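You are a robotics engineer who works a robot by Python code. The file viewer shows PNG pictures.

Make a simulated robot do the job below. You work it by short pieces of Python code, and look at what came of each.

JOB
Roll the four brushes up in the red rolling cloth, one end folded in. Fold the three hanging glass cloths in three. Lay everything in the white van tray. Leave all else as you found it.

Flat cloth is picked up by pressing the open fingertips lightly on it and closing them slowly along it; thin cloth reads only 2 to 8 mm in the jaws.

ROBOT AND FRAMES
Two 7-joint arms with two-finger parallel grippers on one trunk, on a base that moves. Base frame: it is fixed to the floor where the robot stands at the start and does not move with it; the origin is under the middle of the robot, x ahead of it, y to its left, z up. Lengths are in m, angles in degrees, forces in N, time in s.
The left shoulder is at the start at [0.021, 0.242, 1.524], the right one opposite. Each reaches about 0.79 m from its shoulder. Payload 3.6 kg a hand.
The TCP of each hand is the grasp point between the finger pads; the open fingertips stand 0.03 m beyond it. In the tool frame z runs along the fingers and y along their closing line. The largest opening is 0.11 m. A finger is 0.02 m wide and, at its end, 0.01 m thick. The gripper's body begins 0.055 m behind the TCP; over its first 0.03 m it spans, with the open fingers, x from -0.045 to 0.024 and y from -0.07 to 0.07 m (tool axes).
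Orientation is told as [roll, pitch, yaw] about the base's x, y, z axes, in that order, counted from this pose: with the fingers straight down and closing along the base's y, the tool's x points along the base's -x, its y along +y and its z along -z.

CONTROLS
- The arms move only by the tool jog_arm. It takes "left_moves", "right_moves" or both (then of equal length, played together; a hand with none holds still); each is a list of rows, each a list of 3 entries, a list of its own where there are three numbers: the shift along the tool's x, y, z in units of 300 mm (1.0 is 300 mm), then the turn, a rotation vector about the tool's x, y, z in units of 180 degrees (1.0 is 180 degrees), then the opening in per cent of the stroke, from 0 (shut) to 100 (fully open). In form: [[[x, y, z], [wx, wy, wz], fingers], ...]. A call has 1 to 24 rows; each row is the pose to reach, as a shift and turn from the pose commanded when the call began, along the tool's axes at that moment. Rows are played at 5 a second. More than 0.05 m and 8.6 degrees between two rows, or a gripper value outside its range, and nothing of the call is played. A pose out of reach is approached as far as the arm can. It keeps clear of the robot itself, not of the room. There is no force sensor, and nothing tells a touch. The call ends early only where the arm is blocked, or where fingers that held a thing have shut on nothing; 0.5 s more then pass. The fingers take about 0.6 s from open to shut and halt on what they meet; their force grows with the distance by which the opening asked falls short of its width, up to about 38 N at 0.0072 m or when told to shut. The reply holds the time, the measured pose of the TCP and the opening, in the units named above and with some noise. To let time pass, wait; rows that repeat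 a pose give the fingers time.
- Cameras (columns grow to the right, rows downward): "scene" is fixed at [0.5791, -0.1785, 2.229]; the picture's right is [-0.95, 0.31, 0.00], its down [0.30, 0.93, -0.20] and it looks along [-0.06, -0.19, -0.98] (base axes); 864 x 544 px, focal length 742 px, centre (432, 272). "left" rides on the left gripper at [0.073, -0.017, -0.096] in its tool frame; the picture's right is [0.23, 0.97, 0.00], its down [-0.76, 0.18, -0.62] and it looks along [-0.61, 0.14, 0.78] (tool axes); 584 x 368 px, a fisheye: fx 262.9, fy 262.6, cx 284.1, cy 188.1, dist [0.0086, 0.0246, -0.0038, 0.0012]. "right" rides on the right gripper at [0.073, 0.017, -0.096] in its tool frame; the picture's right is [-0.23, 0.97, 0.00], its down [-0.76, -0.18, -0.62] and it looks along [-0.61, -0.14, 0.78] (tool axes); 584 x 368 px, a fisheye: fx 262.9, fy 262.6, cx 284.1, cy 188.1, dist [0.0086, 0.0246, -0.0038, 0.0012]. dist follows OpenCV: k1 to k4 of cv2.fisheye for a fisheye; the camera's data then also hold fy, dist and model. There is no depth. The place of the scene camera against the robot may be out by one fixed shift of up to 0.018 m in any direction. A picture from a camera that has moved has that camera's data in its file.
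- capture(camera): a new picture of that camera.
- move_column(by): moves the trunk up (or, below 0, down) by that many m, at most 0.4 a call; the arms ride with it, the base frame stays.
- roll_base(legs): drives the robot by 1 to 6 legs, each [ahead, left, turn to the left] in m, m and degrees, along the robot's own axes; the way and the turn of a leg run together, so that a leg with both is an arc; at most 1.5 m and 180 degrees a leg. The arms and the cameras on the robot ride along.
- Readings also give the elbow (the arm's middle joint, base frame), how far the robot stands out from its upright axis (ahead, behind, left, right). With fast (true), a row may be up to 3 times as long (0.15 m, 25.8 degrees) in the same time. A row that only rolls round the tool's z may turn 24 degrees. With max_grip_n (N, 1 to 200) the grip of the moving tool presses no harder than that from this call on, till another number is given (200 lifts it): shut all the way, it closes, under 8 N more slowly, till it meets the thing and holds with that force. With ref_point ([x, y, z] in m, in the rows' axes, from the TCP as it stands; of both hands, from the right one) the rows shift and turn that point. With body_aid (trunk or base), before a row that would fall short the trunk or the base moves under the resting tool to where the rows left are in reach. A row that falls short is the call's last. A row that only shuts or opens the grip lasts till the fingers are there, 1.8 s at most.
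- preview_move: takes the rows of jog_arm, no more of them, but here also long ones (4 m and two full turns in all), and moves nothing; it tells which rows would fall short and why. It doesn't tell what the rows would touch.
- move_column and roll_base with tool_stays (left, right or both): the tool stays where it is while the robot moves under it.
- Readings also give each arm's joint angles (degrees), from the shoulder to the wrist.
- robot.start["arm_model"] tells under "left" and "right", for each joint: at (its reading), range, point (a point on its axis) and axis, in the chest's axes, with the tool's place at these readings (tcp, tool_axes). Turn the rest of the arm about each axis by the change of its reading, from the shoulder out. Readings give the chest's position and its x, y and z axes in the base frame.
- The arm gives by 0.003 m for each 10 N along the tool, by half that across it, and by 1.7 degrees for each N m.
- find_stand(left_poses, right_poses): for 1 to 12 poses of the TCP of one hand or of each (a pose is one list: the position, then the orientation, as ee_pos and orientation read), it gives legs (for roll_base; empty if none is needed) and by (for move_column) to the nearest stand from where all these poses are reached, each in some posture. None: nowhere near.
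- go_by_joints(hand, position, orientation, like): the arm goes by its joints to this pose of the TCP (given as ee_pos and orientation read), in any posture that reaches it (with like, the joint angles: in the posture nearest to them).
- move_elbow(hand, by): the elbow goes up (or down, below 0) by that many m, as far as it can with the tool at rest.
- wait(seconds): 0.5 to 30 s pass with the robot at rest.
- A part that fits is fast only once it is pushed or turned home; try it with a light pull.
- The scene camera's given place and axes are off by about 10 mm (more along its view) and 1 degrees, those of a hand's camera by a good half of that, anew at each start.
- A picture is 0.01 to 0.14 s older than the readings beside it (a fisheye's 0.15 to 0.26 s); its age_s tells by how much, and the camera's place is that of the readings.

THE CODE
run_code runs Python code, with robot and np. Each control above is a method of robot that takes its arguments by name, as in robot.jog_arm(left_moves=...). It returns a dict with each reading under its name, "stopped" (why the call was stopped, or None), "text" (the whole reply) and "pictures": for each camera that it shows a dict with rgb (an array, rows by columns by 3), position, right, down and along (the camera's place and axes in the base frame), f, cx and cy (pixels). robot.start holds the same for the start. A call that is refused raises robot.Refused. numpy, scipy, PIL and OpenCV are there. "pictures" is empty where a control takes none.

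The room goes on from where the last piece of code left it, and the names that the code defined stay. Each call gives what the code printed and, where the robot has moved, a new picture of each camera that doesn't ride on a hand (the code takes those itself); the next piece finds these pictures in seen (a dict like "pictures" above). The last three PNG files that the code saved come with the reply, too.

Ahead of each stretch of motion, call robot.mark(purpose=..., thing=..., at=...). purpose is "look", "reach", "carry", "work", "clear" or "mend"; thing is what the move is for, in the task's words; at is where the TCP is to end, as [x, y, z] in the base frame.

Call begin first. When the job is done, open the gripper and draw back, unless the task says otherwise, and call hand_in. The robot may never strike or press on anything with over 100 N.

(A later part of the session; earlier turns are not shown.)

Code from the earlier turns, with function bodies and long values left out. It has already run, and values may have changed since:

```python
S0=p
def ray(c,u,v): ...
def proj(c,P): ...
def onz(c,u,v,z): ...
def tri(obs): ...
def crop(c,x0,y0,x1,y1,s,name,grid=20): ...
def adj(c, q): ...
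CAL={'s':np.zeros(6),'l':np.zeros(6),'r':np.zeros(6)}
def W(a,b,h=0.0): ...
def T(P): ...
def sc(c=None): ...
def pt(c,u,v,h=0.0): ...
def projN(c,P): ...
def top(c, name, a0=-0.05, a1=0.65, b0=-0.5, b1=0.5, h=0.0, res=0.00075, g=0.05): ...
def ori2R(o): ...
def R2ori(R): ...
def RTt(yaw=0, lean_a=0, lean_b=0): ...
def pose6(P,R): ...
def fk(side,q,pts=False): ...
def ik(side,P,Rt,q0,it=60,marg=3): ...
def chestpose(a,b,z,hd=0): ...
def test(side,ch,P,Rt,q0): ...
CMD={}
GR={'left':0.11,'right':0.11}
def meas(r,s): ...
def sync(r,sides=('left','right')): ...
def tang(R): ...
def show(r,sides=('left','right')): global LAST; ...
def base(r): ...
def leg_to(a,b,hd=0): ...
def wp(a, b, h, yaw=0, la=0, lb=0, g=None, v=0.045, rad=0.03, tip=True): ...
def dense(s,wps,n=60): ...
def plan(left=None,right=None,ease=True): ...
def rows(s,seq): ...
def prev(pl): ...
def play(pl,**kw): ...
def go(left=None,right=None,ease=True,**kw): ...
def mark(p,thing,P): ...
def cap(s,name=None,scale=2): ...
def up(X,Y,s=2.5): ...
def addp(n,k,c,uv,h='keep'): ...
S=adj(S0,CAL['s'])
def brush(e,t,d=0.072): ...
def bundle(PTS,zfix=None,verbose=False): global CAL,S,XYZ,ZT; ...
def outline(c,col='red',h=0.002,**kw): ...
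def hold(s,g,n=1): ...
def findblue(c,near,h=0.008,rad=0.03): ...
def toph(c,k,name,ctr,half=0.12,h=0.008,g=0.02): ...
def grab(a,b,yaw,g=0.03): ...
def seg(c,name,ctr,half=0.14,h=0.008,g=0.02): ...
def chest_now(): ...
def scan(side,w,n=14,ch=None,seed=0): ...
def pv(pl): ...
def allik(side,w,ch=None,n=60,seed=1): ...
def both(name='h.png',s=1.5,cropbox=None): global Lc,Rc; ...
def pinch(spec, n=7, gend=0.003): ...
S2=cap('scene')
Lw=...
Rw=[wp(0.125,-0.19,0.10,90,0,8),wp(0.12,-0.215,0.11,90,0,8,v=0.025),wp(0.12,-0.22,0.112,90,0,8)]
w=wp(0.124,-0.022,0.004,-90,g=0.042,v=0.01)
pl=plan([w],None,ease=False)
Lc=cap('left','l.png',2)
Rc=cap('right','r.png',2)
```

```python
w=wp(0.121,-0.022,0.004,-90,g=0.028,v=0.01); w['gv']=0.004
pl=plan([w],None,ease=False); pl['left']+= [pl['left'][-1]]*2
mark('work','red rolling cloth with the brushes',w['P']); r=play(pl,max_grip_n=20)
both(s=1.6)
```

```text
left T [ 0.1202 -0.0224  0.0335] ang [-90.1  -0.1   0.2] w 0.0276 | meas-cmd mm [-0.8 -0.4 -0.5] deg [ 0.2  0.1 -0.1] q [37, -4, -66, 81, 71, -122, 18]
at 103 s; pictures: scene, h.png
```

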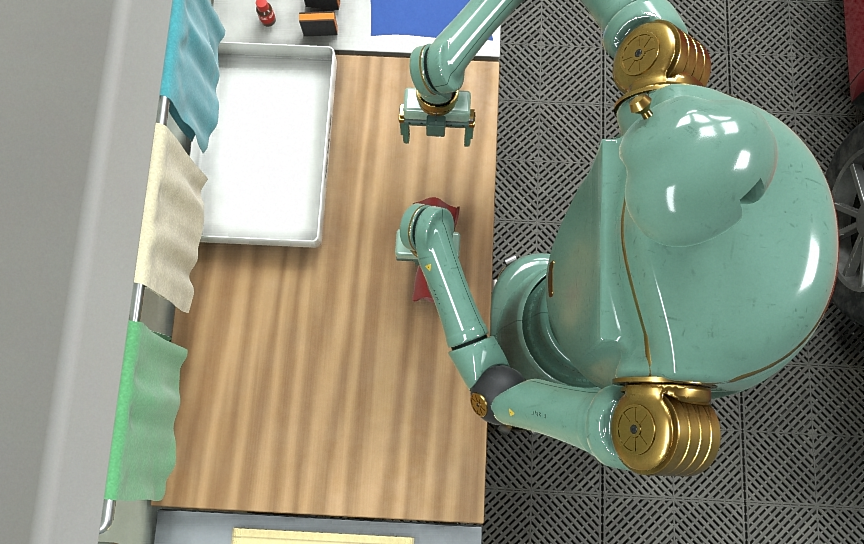

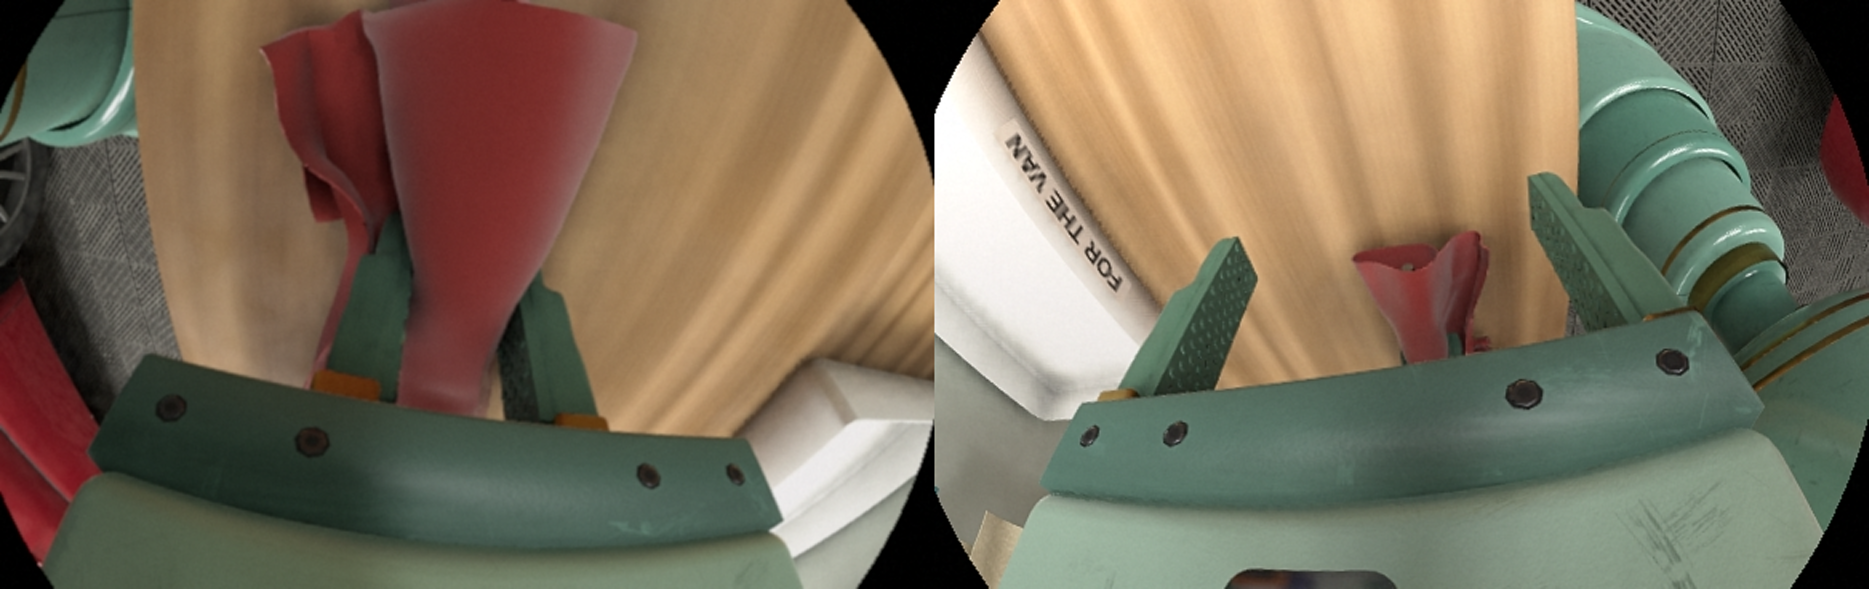

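```python
r=play(hold('left',0.021,3),max_grip_n=14)
both(s=1.6)
```

```text
left T [ 0.1206 -0.0223  0.0338] ang [-90.2  -0.1  -0.2] w 0.0245 | meas-cmd mm [-0.4 -0.3 -0.2] deg [-0.2  0.1 -0.2] q [37, -3, -66, 81, 70, -121, 18]
at 105 s; pictures: scene, h.png
```

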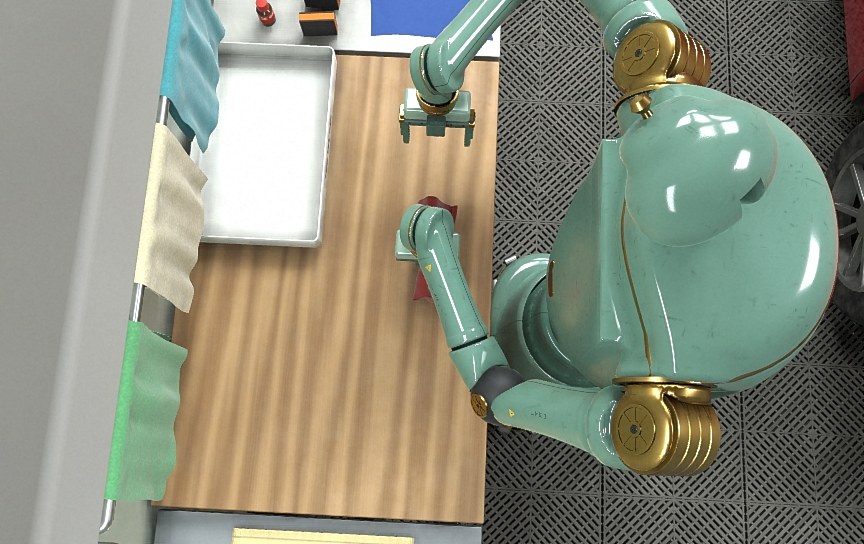

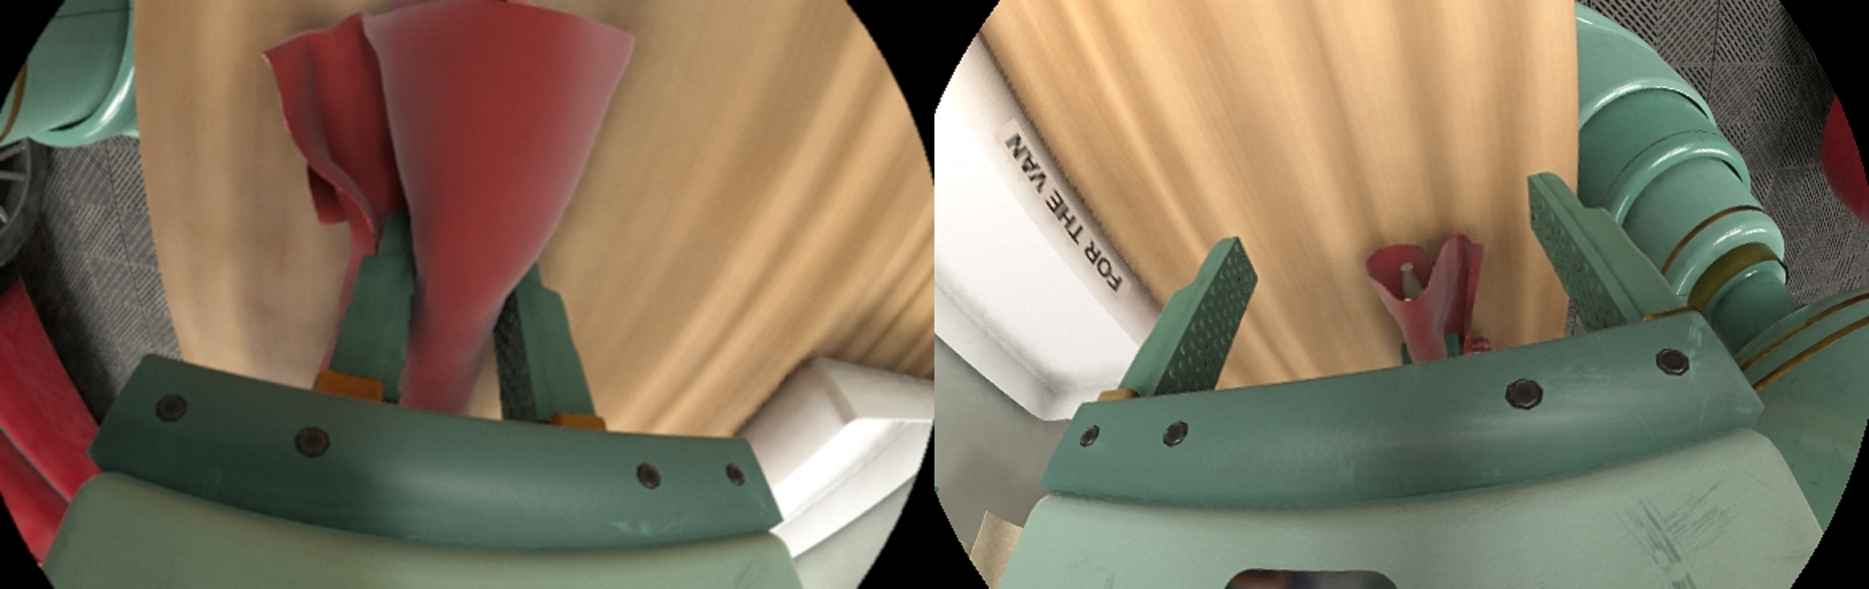

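```python
crop(Rc,240,120,380,250,6,'a.png',0)
GR['left']=0.018
pl=plan([wp(0.125,-0.02,0.03,-90,v=0.012,rad=0.015),wp(0.15,-0.01,0.065,-90,v=0.018)])
mark('carry','red rolling cloth with the brushes',pl['left'][-1][0]); r=play(pl,max_grip_n=14)
both(s=1.6)
```

```text
!! time: 106.0
left_ee_pos: [0.4895, -0.4863, 0.8918]
left_orientation: [-0.1, -0.3, -111.6]
left_width: 0.0175
left_joint angles: [40.0, -3.0, -62.8, 85.3, 78.2, -130.1, 23.3]
left_elbow: [0.4639, -0.2002, 1.0381]
right_ee_pos: [0.4019, -0.6745, 0.9624]
right_orientation: [-0.2, -8.0, 68.8]
right_width: 0.0998
right_joint angles: [46.0, 63.6, -60.3, 123.2, 99.9, -98.2, -6.1]
right_elbow: [0.1358, -0.8331, 1.1709]
left joints allow a turn about the tool's z of: [190.0, -100.0]
trunk travel left (down, up): [-0.397, 0.366]
robot x, y, heading: [0.1696, -0.2962, -21.2]
stands out: [0.43, 0.3, 0.3, 0.58]
chest position: [0.194, -0.3089, 1.2835]
chest axes: [[0.9281, -0.3645, -0.0753], [0.3656, 0.9308, 0.0001], [0.07, -0.0277, 0.9972]]
stopped in row 4 (left hand): the held thing left the tool; the commanded pose is now the measured one
left T [ 0.1333 -0.0166  0.0712] ang [-90.2  -0.1  -0.3] w 0.0175 | meas-cmd mm [-16.7  -6.6 -23.8] deg [-0.3  0.1 -0.2] q [40, -3, -63, 85, 78, -130, 23]
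STOPPED stopped in row 4 (left hand): the held thing left the tool; the commanded pose is now the measured one
at 106 s; pictures: scene, a.png, h.png
```

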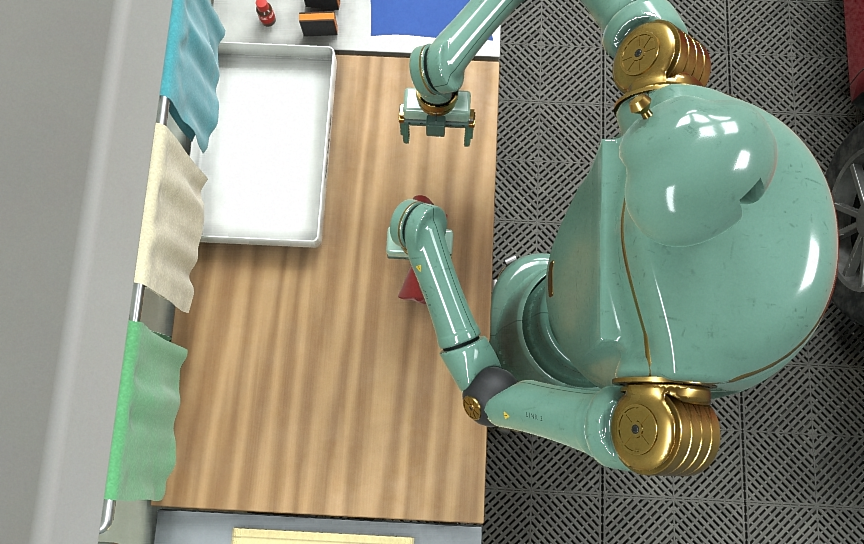

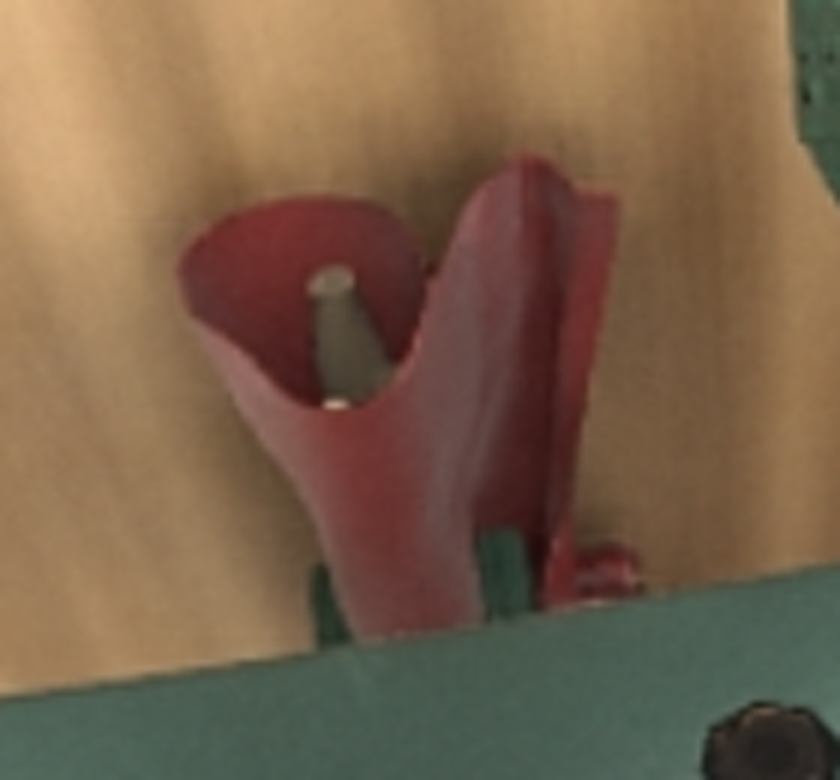

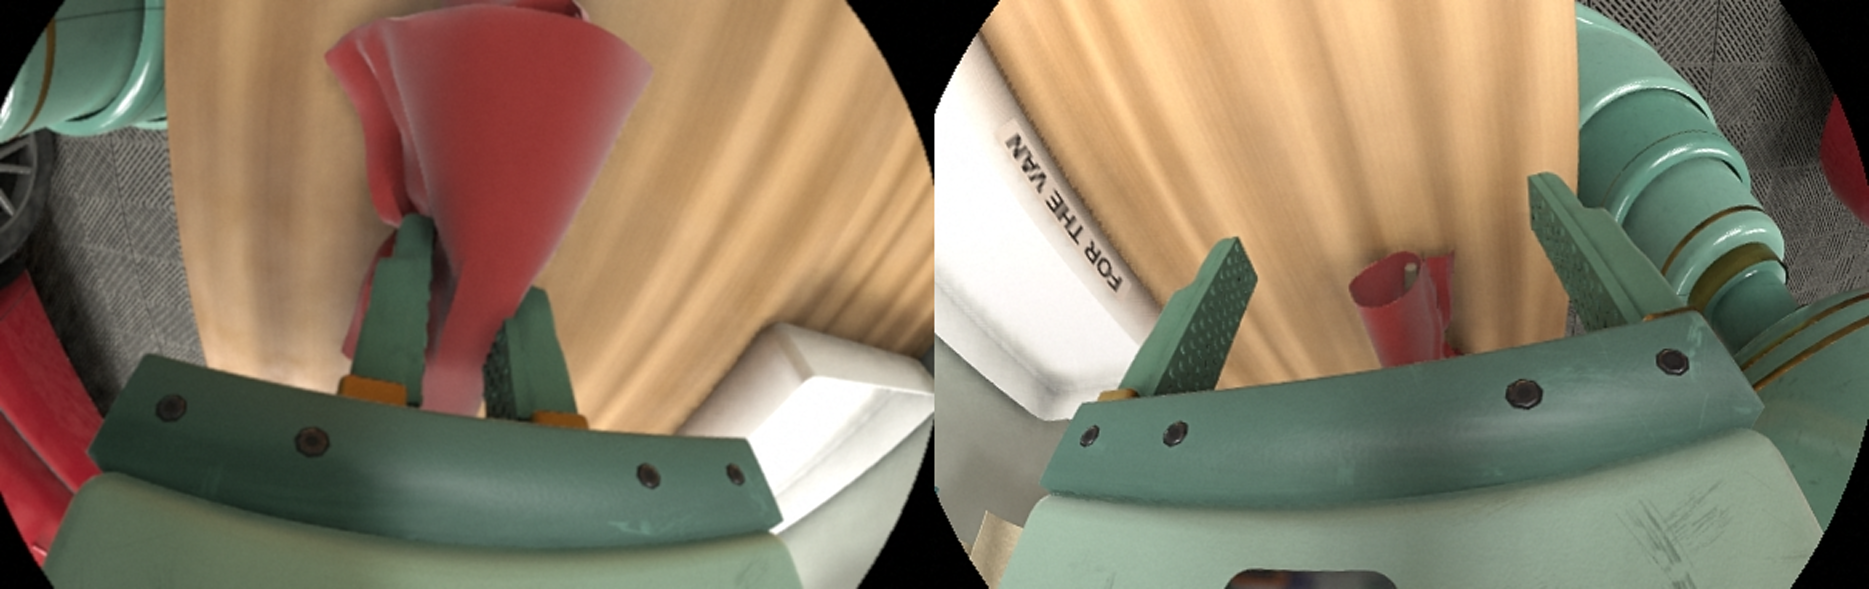

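```python
sync(r,('left',)); GR['left']=0.018
crop(Rc,240,120,380,250,6,'a.png',0); crop(Lc,170,0,440,280,3.5,'b.png',0); S2=cap('scene'); crop(S2,370,180,480,320,7,'c.png',0)
cR=adj(Rc,CAL['r'])
for nm,us,ur in [('brush tip',None,(298,167)),]:
    for h in [0.008,0.02,0.03,0.04]: print(nm,h,pt(cR,*ur,h+0.004))
```

```text
brush tip 0.008 [ 0.1248 -0.1144  0.012 ]
brush tip 0.02 [ 0.1236 -0.1248  0.024 ]
brush tip 0.03 [ 0.1225 -0.1334  0.034 ]
brush tip 0.04 [ 0.1215 -0.1421  0.044 ]
at 107 s; pictures: a.png, b.png, c.png
```

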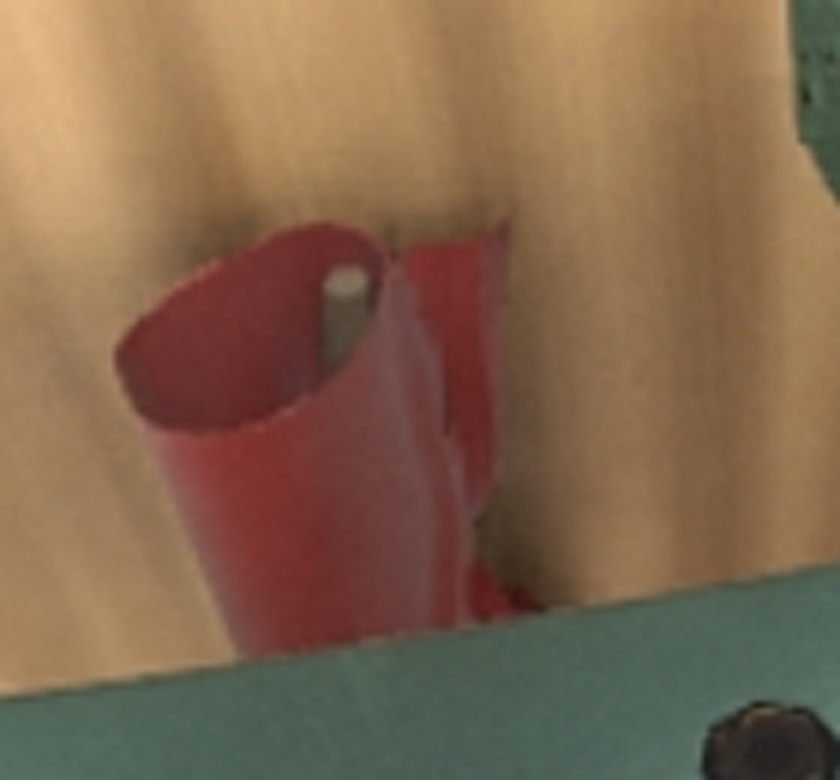

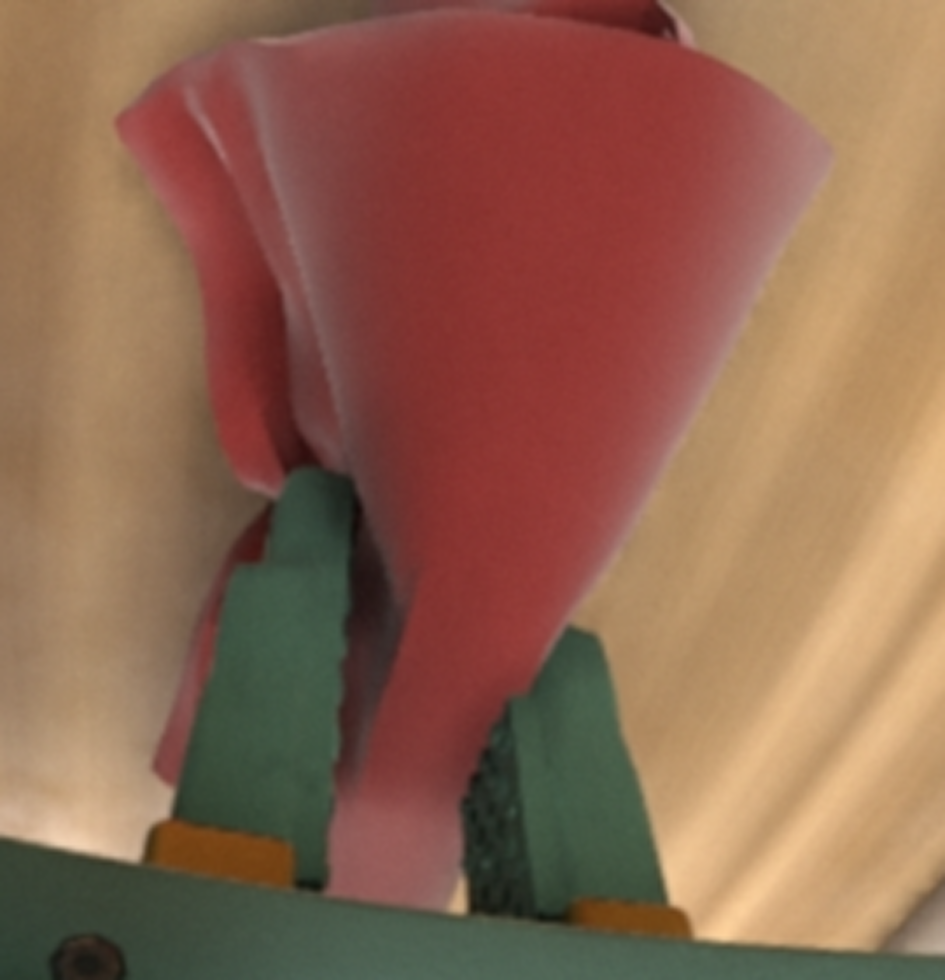

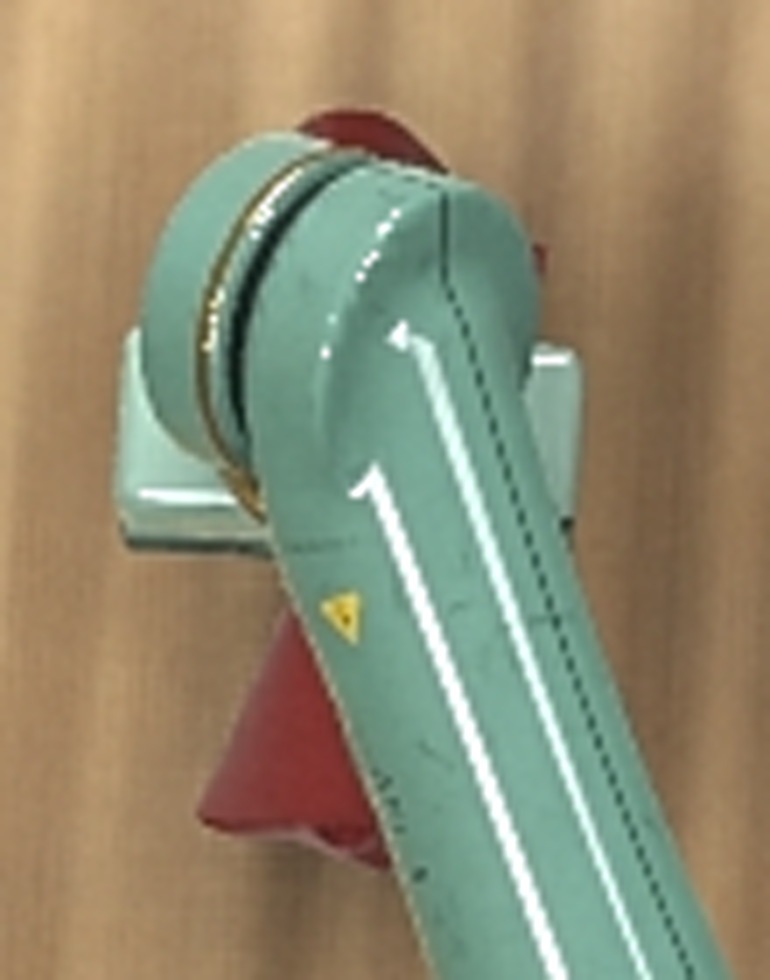

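```python
mark('mend','red rolling cloth with the brushes',CMD['left'][0])
r=play(hold('left',0.0,1),max_grip_n=16)
both(s=1.6)
```

```text
left T [ 0.1335 -0.017   0.0713] ang [-90.2  -0.1  -0.2] w 0.0168 | meas-cmd mm [ 0.2 -0.3  0.1] deg [ 0.1 -0.   0. ] q [40, -3, -63, 85, 78, -130, 23]
at 107 s; pictures: scene, h.png
```

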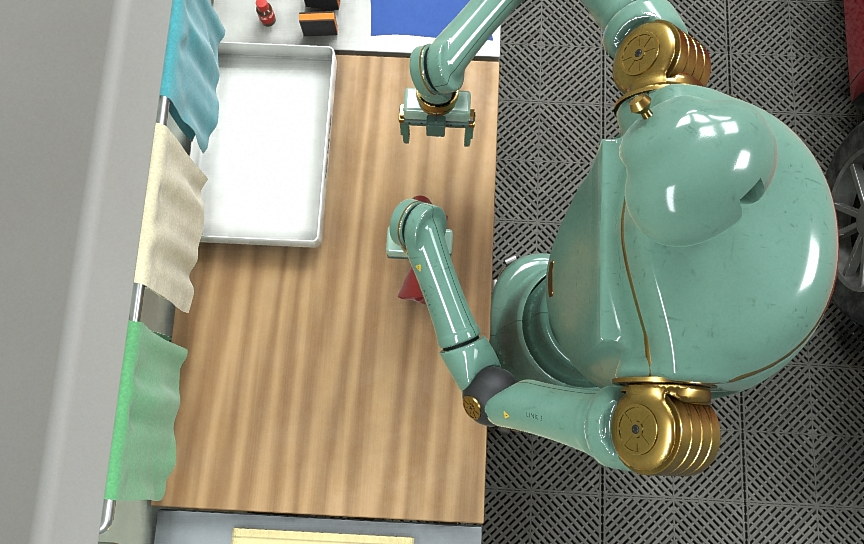

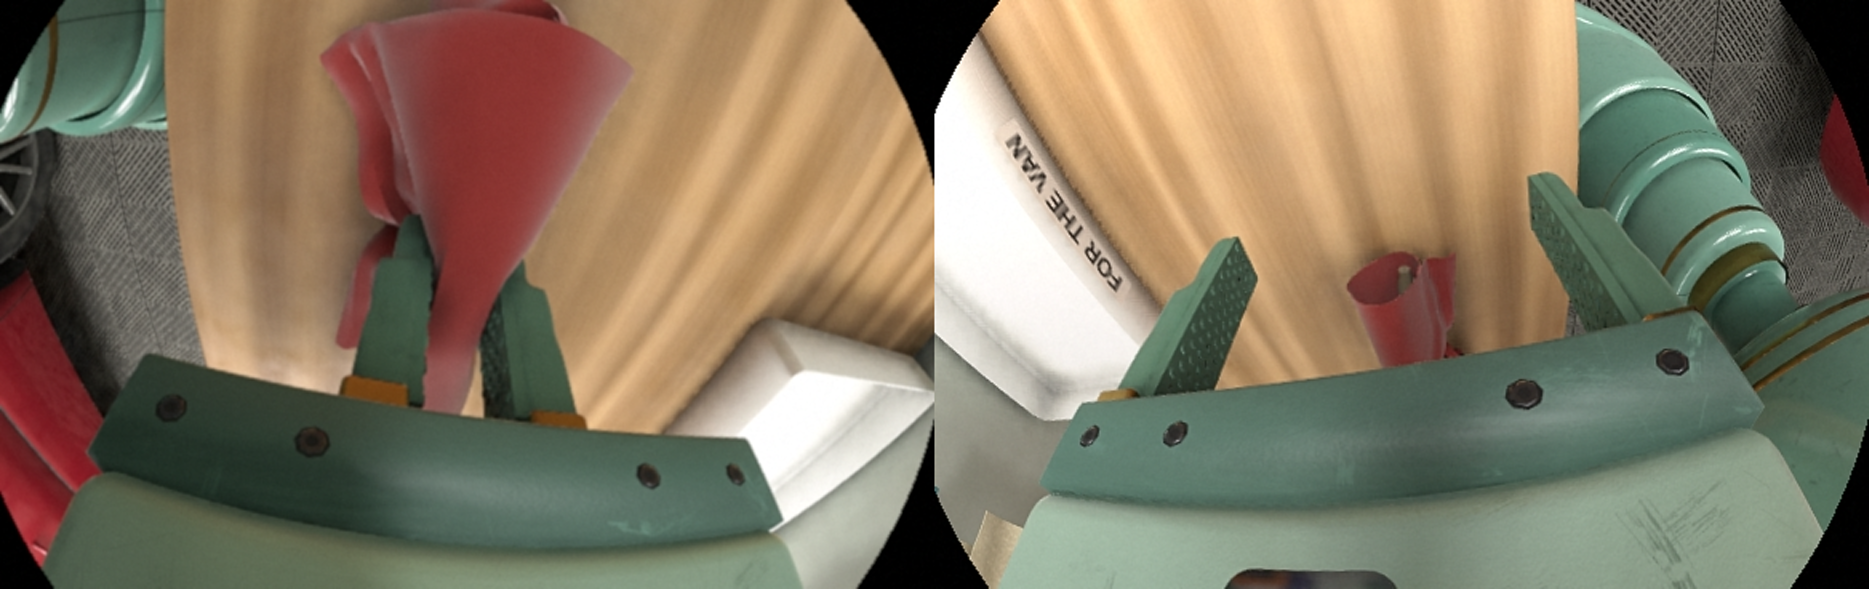

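```python
pl=plan([wp(0.15,-0.005,0.075,-90,0,-4,v=0.02,rad=0.03),wp(0.30,0.11,0.08,-90,12,-5,v=0.03,rad=0.05),wp(0.385,0.15,0.066,-90,20,-3,v=0.025)])
pl2=plan([wp(0.15,-0.005,0.075,-90,0,-4),wp(0.385,0.15,0.066,-90,20,-3),wp(0.375,0.15,0.04,-90,25,0),wp(0.345,0.15,0.014,-90,25,0)])
t=pv(pl2); print(t)
if t.startswith('every'):
    mark('carry','red rolling cloth with the brushes',pl['left'][-1][0]); r=play(pl)
    both(s=1.6); S2=cap('scene'); seg(S2,'c.png',(0.38,0.13),0.15,h=0.04)
```

```text
every row is in reach
left T [0.3751 0.1516 0.0948] ang [-90.   20.1  -3.1] w 0.0168 | meas-cmd mm [0.4 0.2 0.6] deg [-0.1 -0.1  0. ] q [54, 10, -50, 62, 58, -90, -26]
at 114 s; pictures: scene, h.png, c.png
```

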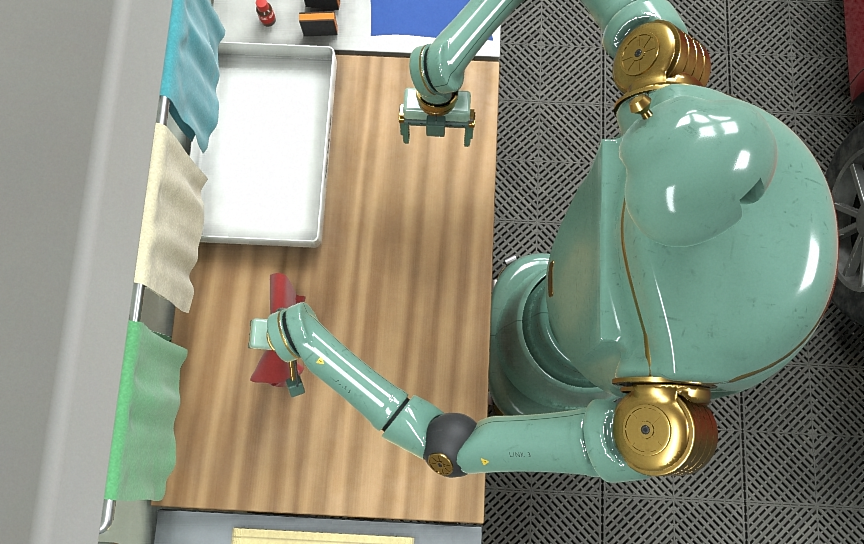

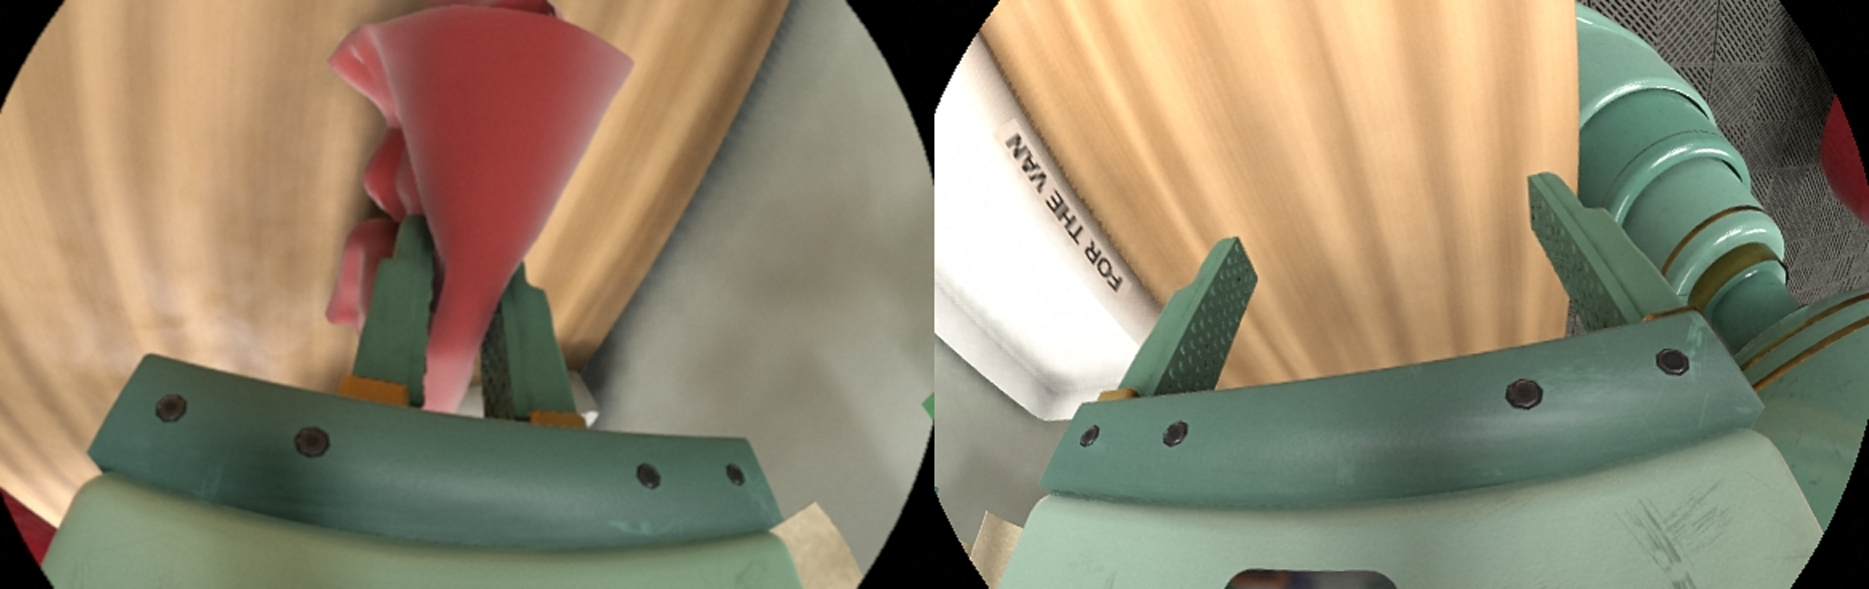

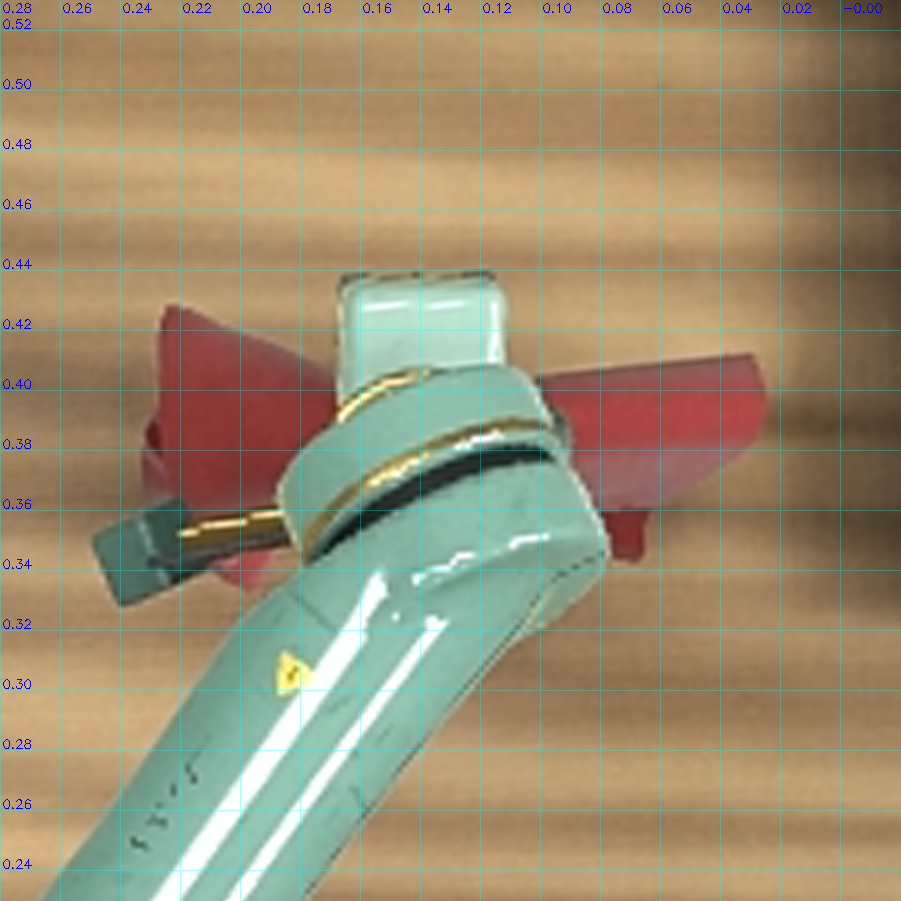

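```python
pl=plan([wp(0.395,0.15,0.05,-90,32,0,v=0.012,rad=0.01),wp(0.375,0.15,0.033,-90,42,0,v=0.008,rad=0.01),wp(0.345,0.15,0.021,-90,47,0,v=0.008)])
t=pv(pl); print(t)
if t.startswith('every'):
    mark('work','red rolling cloth with the brushes',pl['left'][-1][0]); r=play(pl)
    Lc=cap('left','l.png',2); S2=cap('scene'); seg(S2,'c.png',(0.36,0.13),0.15,h=0.015)
```

```text
every row is in reach
left T [0.3228 0.1497 0.0418] ang [-89.9  47.1  -0.2] w 0.0168 | meas-cmd mm [-0.2 -0.3  0.3] deg [-0.3 -0.1  0.1] q [37, 19, -60, 83, 15, -70, -7]
at 118 s; pictures: scene, l.png, c.png
```

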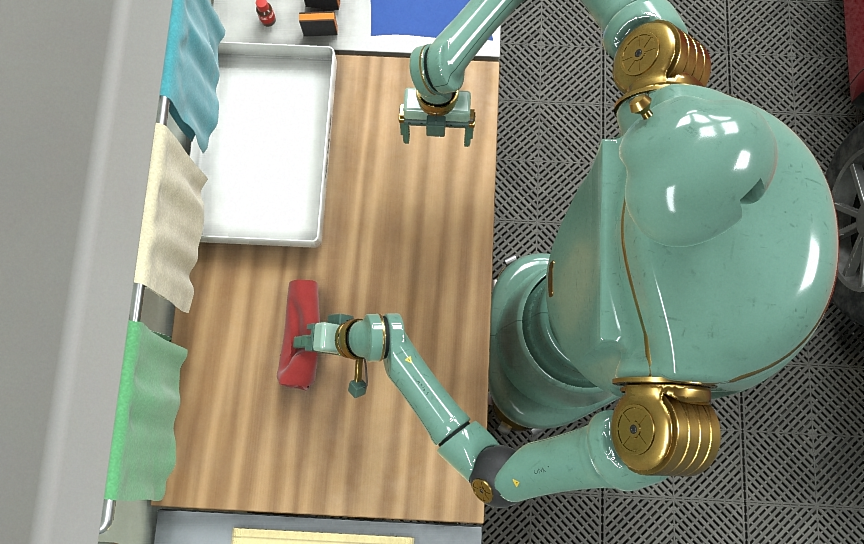

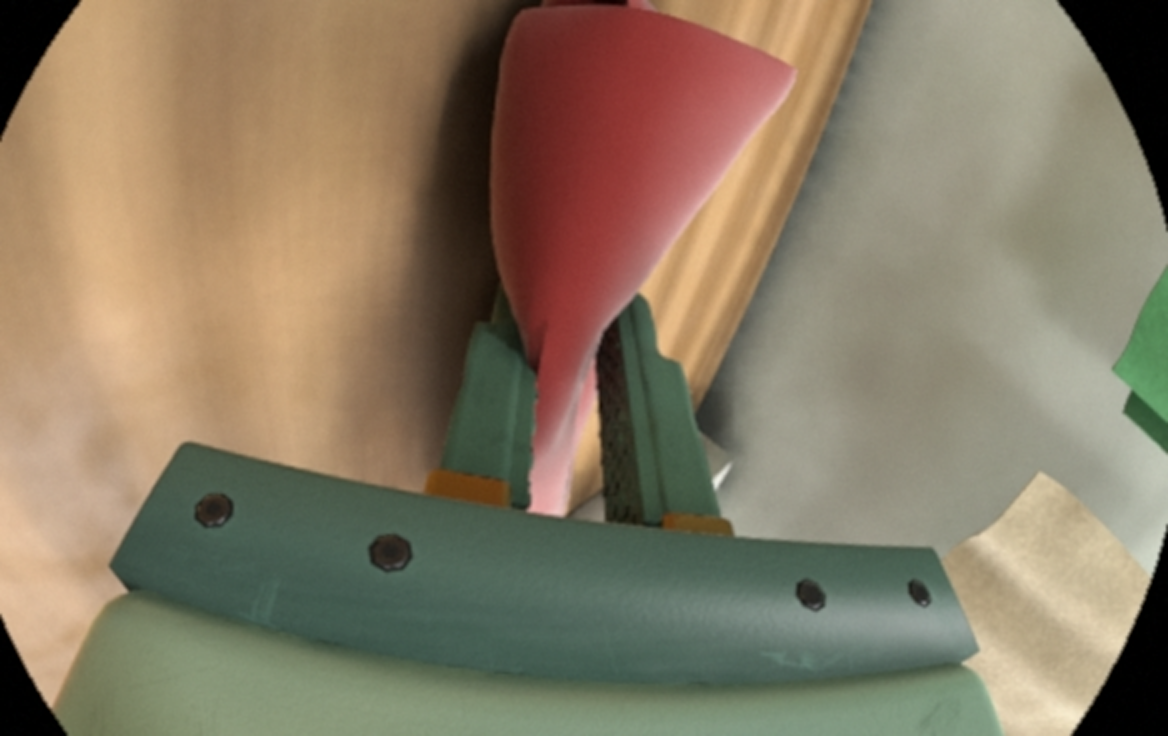

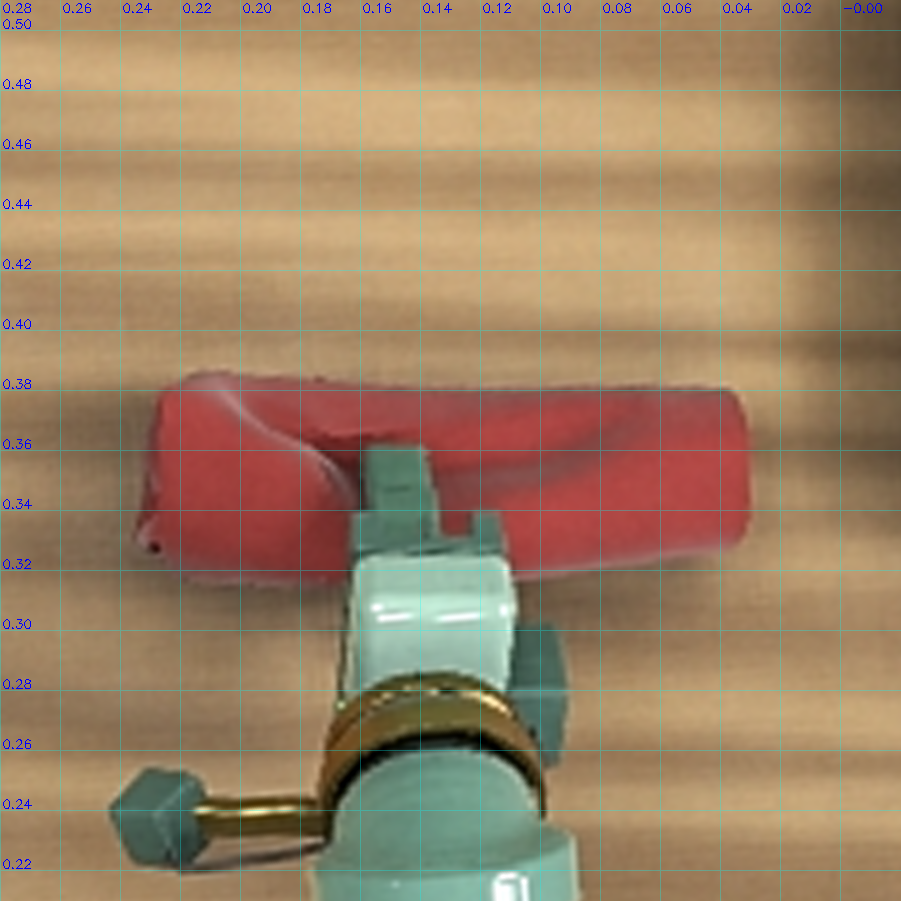

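```python
w1=wp(0.345+0.0095,0.15,0.021+0.009,-90,47,0,g=0.045,v=0.01,rad=0); w1['gv']=0.012
pl=plan([w1,wp(0.315,0.15,0.036,-90,47,0,v=0.012,rad=0.015),wp(0.27,0.16,0.10,-90,50,0,v=0.03)],ease=False)
mark('clear','red rolling cloth with the brushes',pl['left'][-1][0]); r=play(pl,max_grip_n=200)
Lc=cap('left','l.png',2); S2=cap('scene'); seg(S2,'c.png',(0.36,0.13),0.15,h=0.015)
```

```text
left T [0.2471 0.16   0.1191] ang [-90.   50.1  -0.2] w 0.0451 | meas-cmd mm [ 0.  -0.  -0.2] deg [-0.2 -0.1  0. ] q [27, 26, -54, 112, 18, -91, -3]
at 120 s; pictures: scene, l.png, c.png
```

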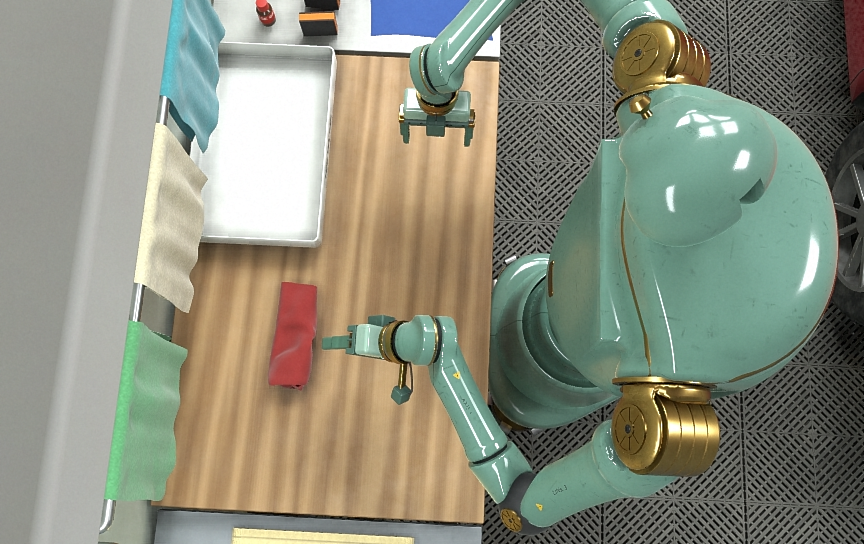

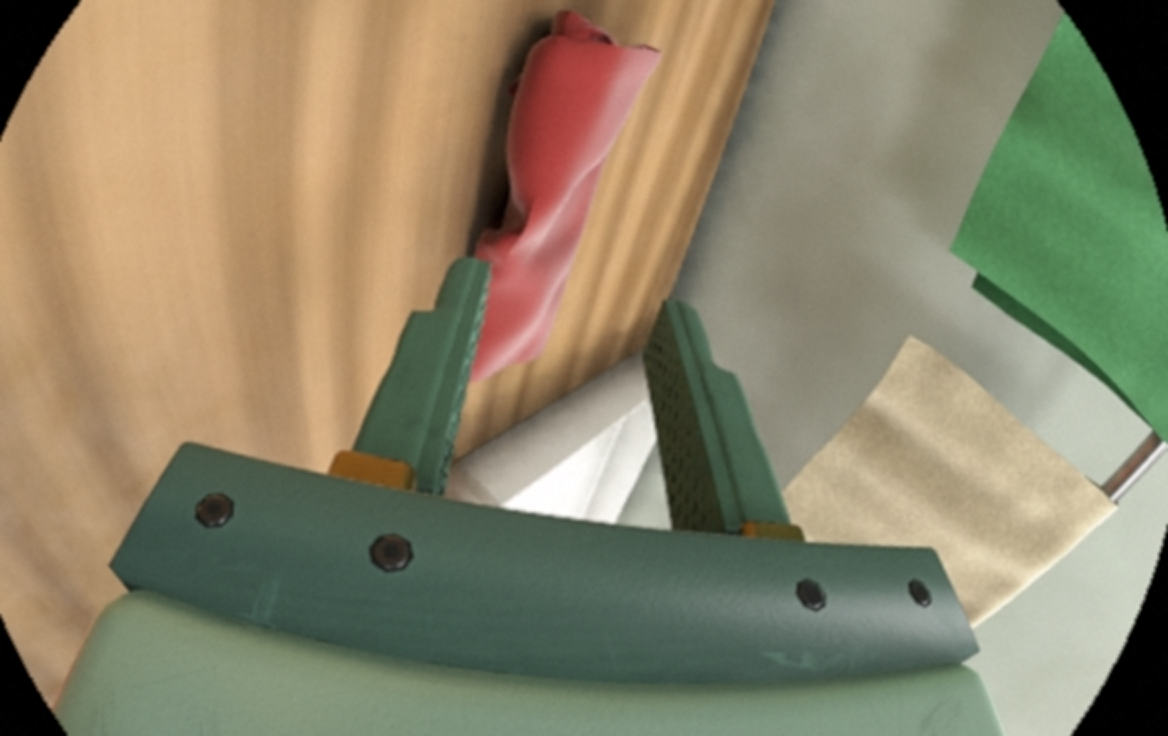

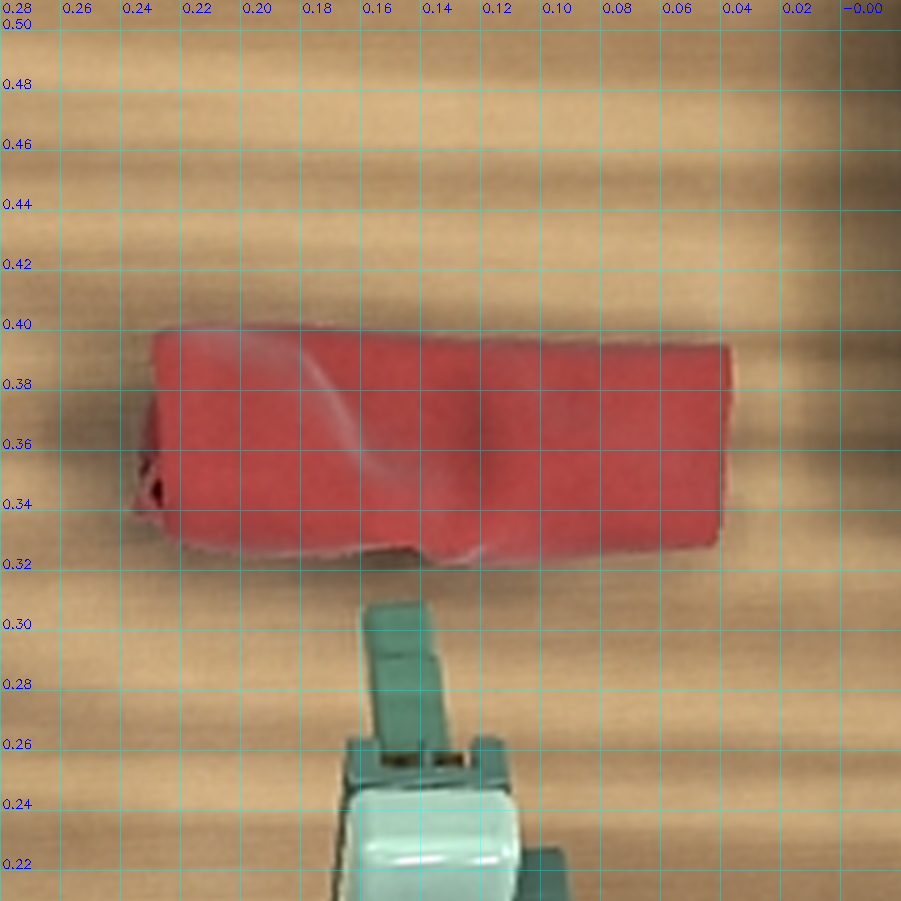

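```python
LR=Lc; cl=adj(LR,CAL['l'])
for n,us,ul in [('green BR',(187.3,349.5),(951,250)),('cream BL',(188,312.3),(911,336)),('cream top L',(139.5,282.7),(1108,493)),('green top R',(135,321),(1163,435)),('green back R',(170,336),(973,287))]:
    P,e=tri([(S,*us),(cl,*up(*ul,2))]); print(n,T(P),e)
crop(S0,90,230,220,544,4,'a.png',10); crop(S0,130,0,240,230,5,'b.png',10); crop(LR,400,60,584,340,4,'c.png',20)
```

```text
green BR [0.4957 0.1902 0.1935] [0.0003, 0.0003]
cream BL [0.4998 0.1307 0.2002] [0.0001, 0.0001]
cream top L [0.5101 0.1205 0.383 ] [0.0014, 0.0014]
green top R [0.509  0.1738 0.3821] [0.0017, 0.0017]
green back R [0.5171 0.1741 0.2195] [0.0015, 0.0015]
at 120 s; pictures: a.png, b.png, c.png
```

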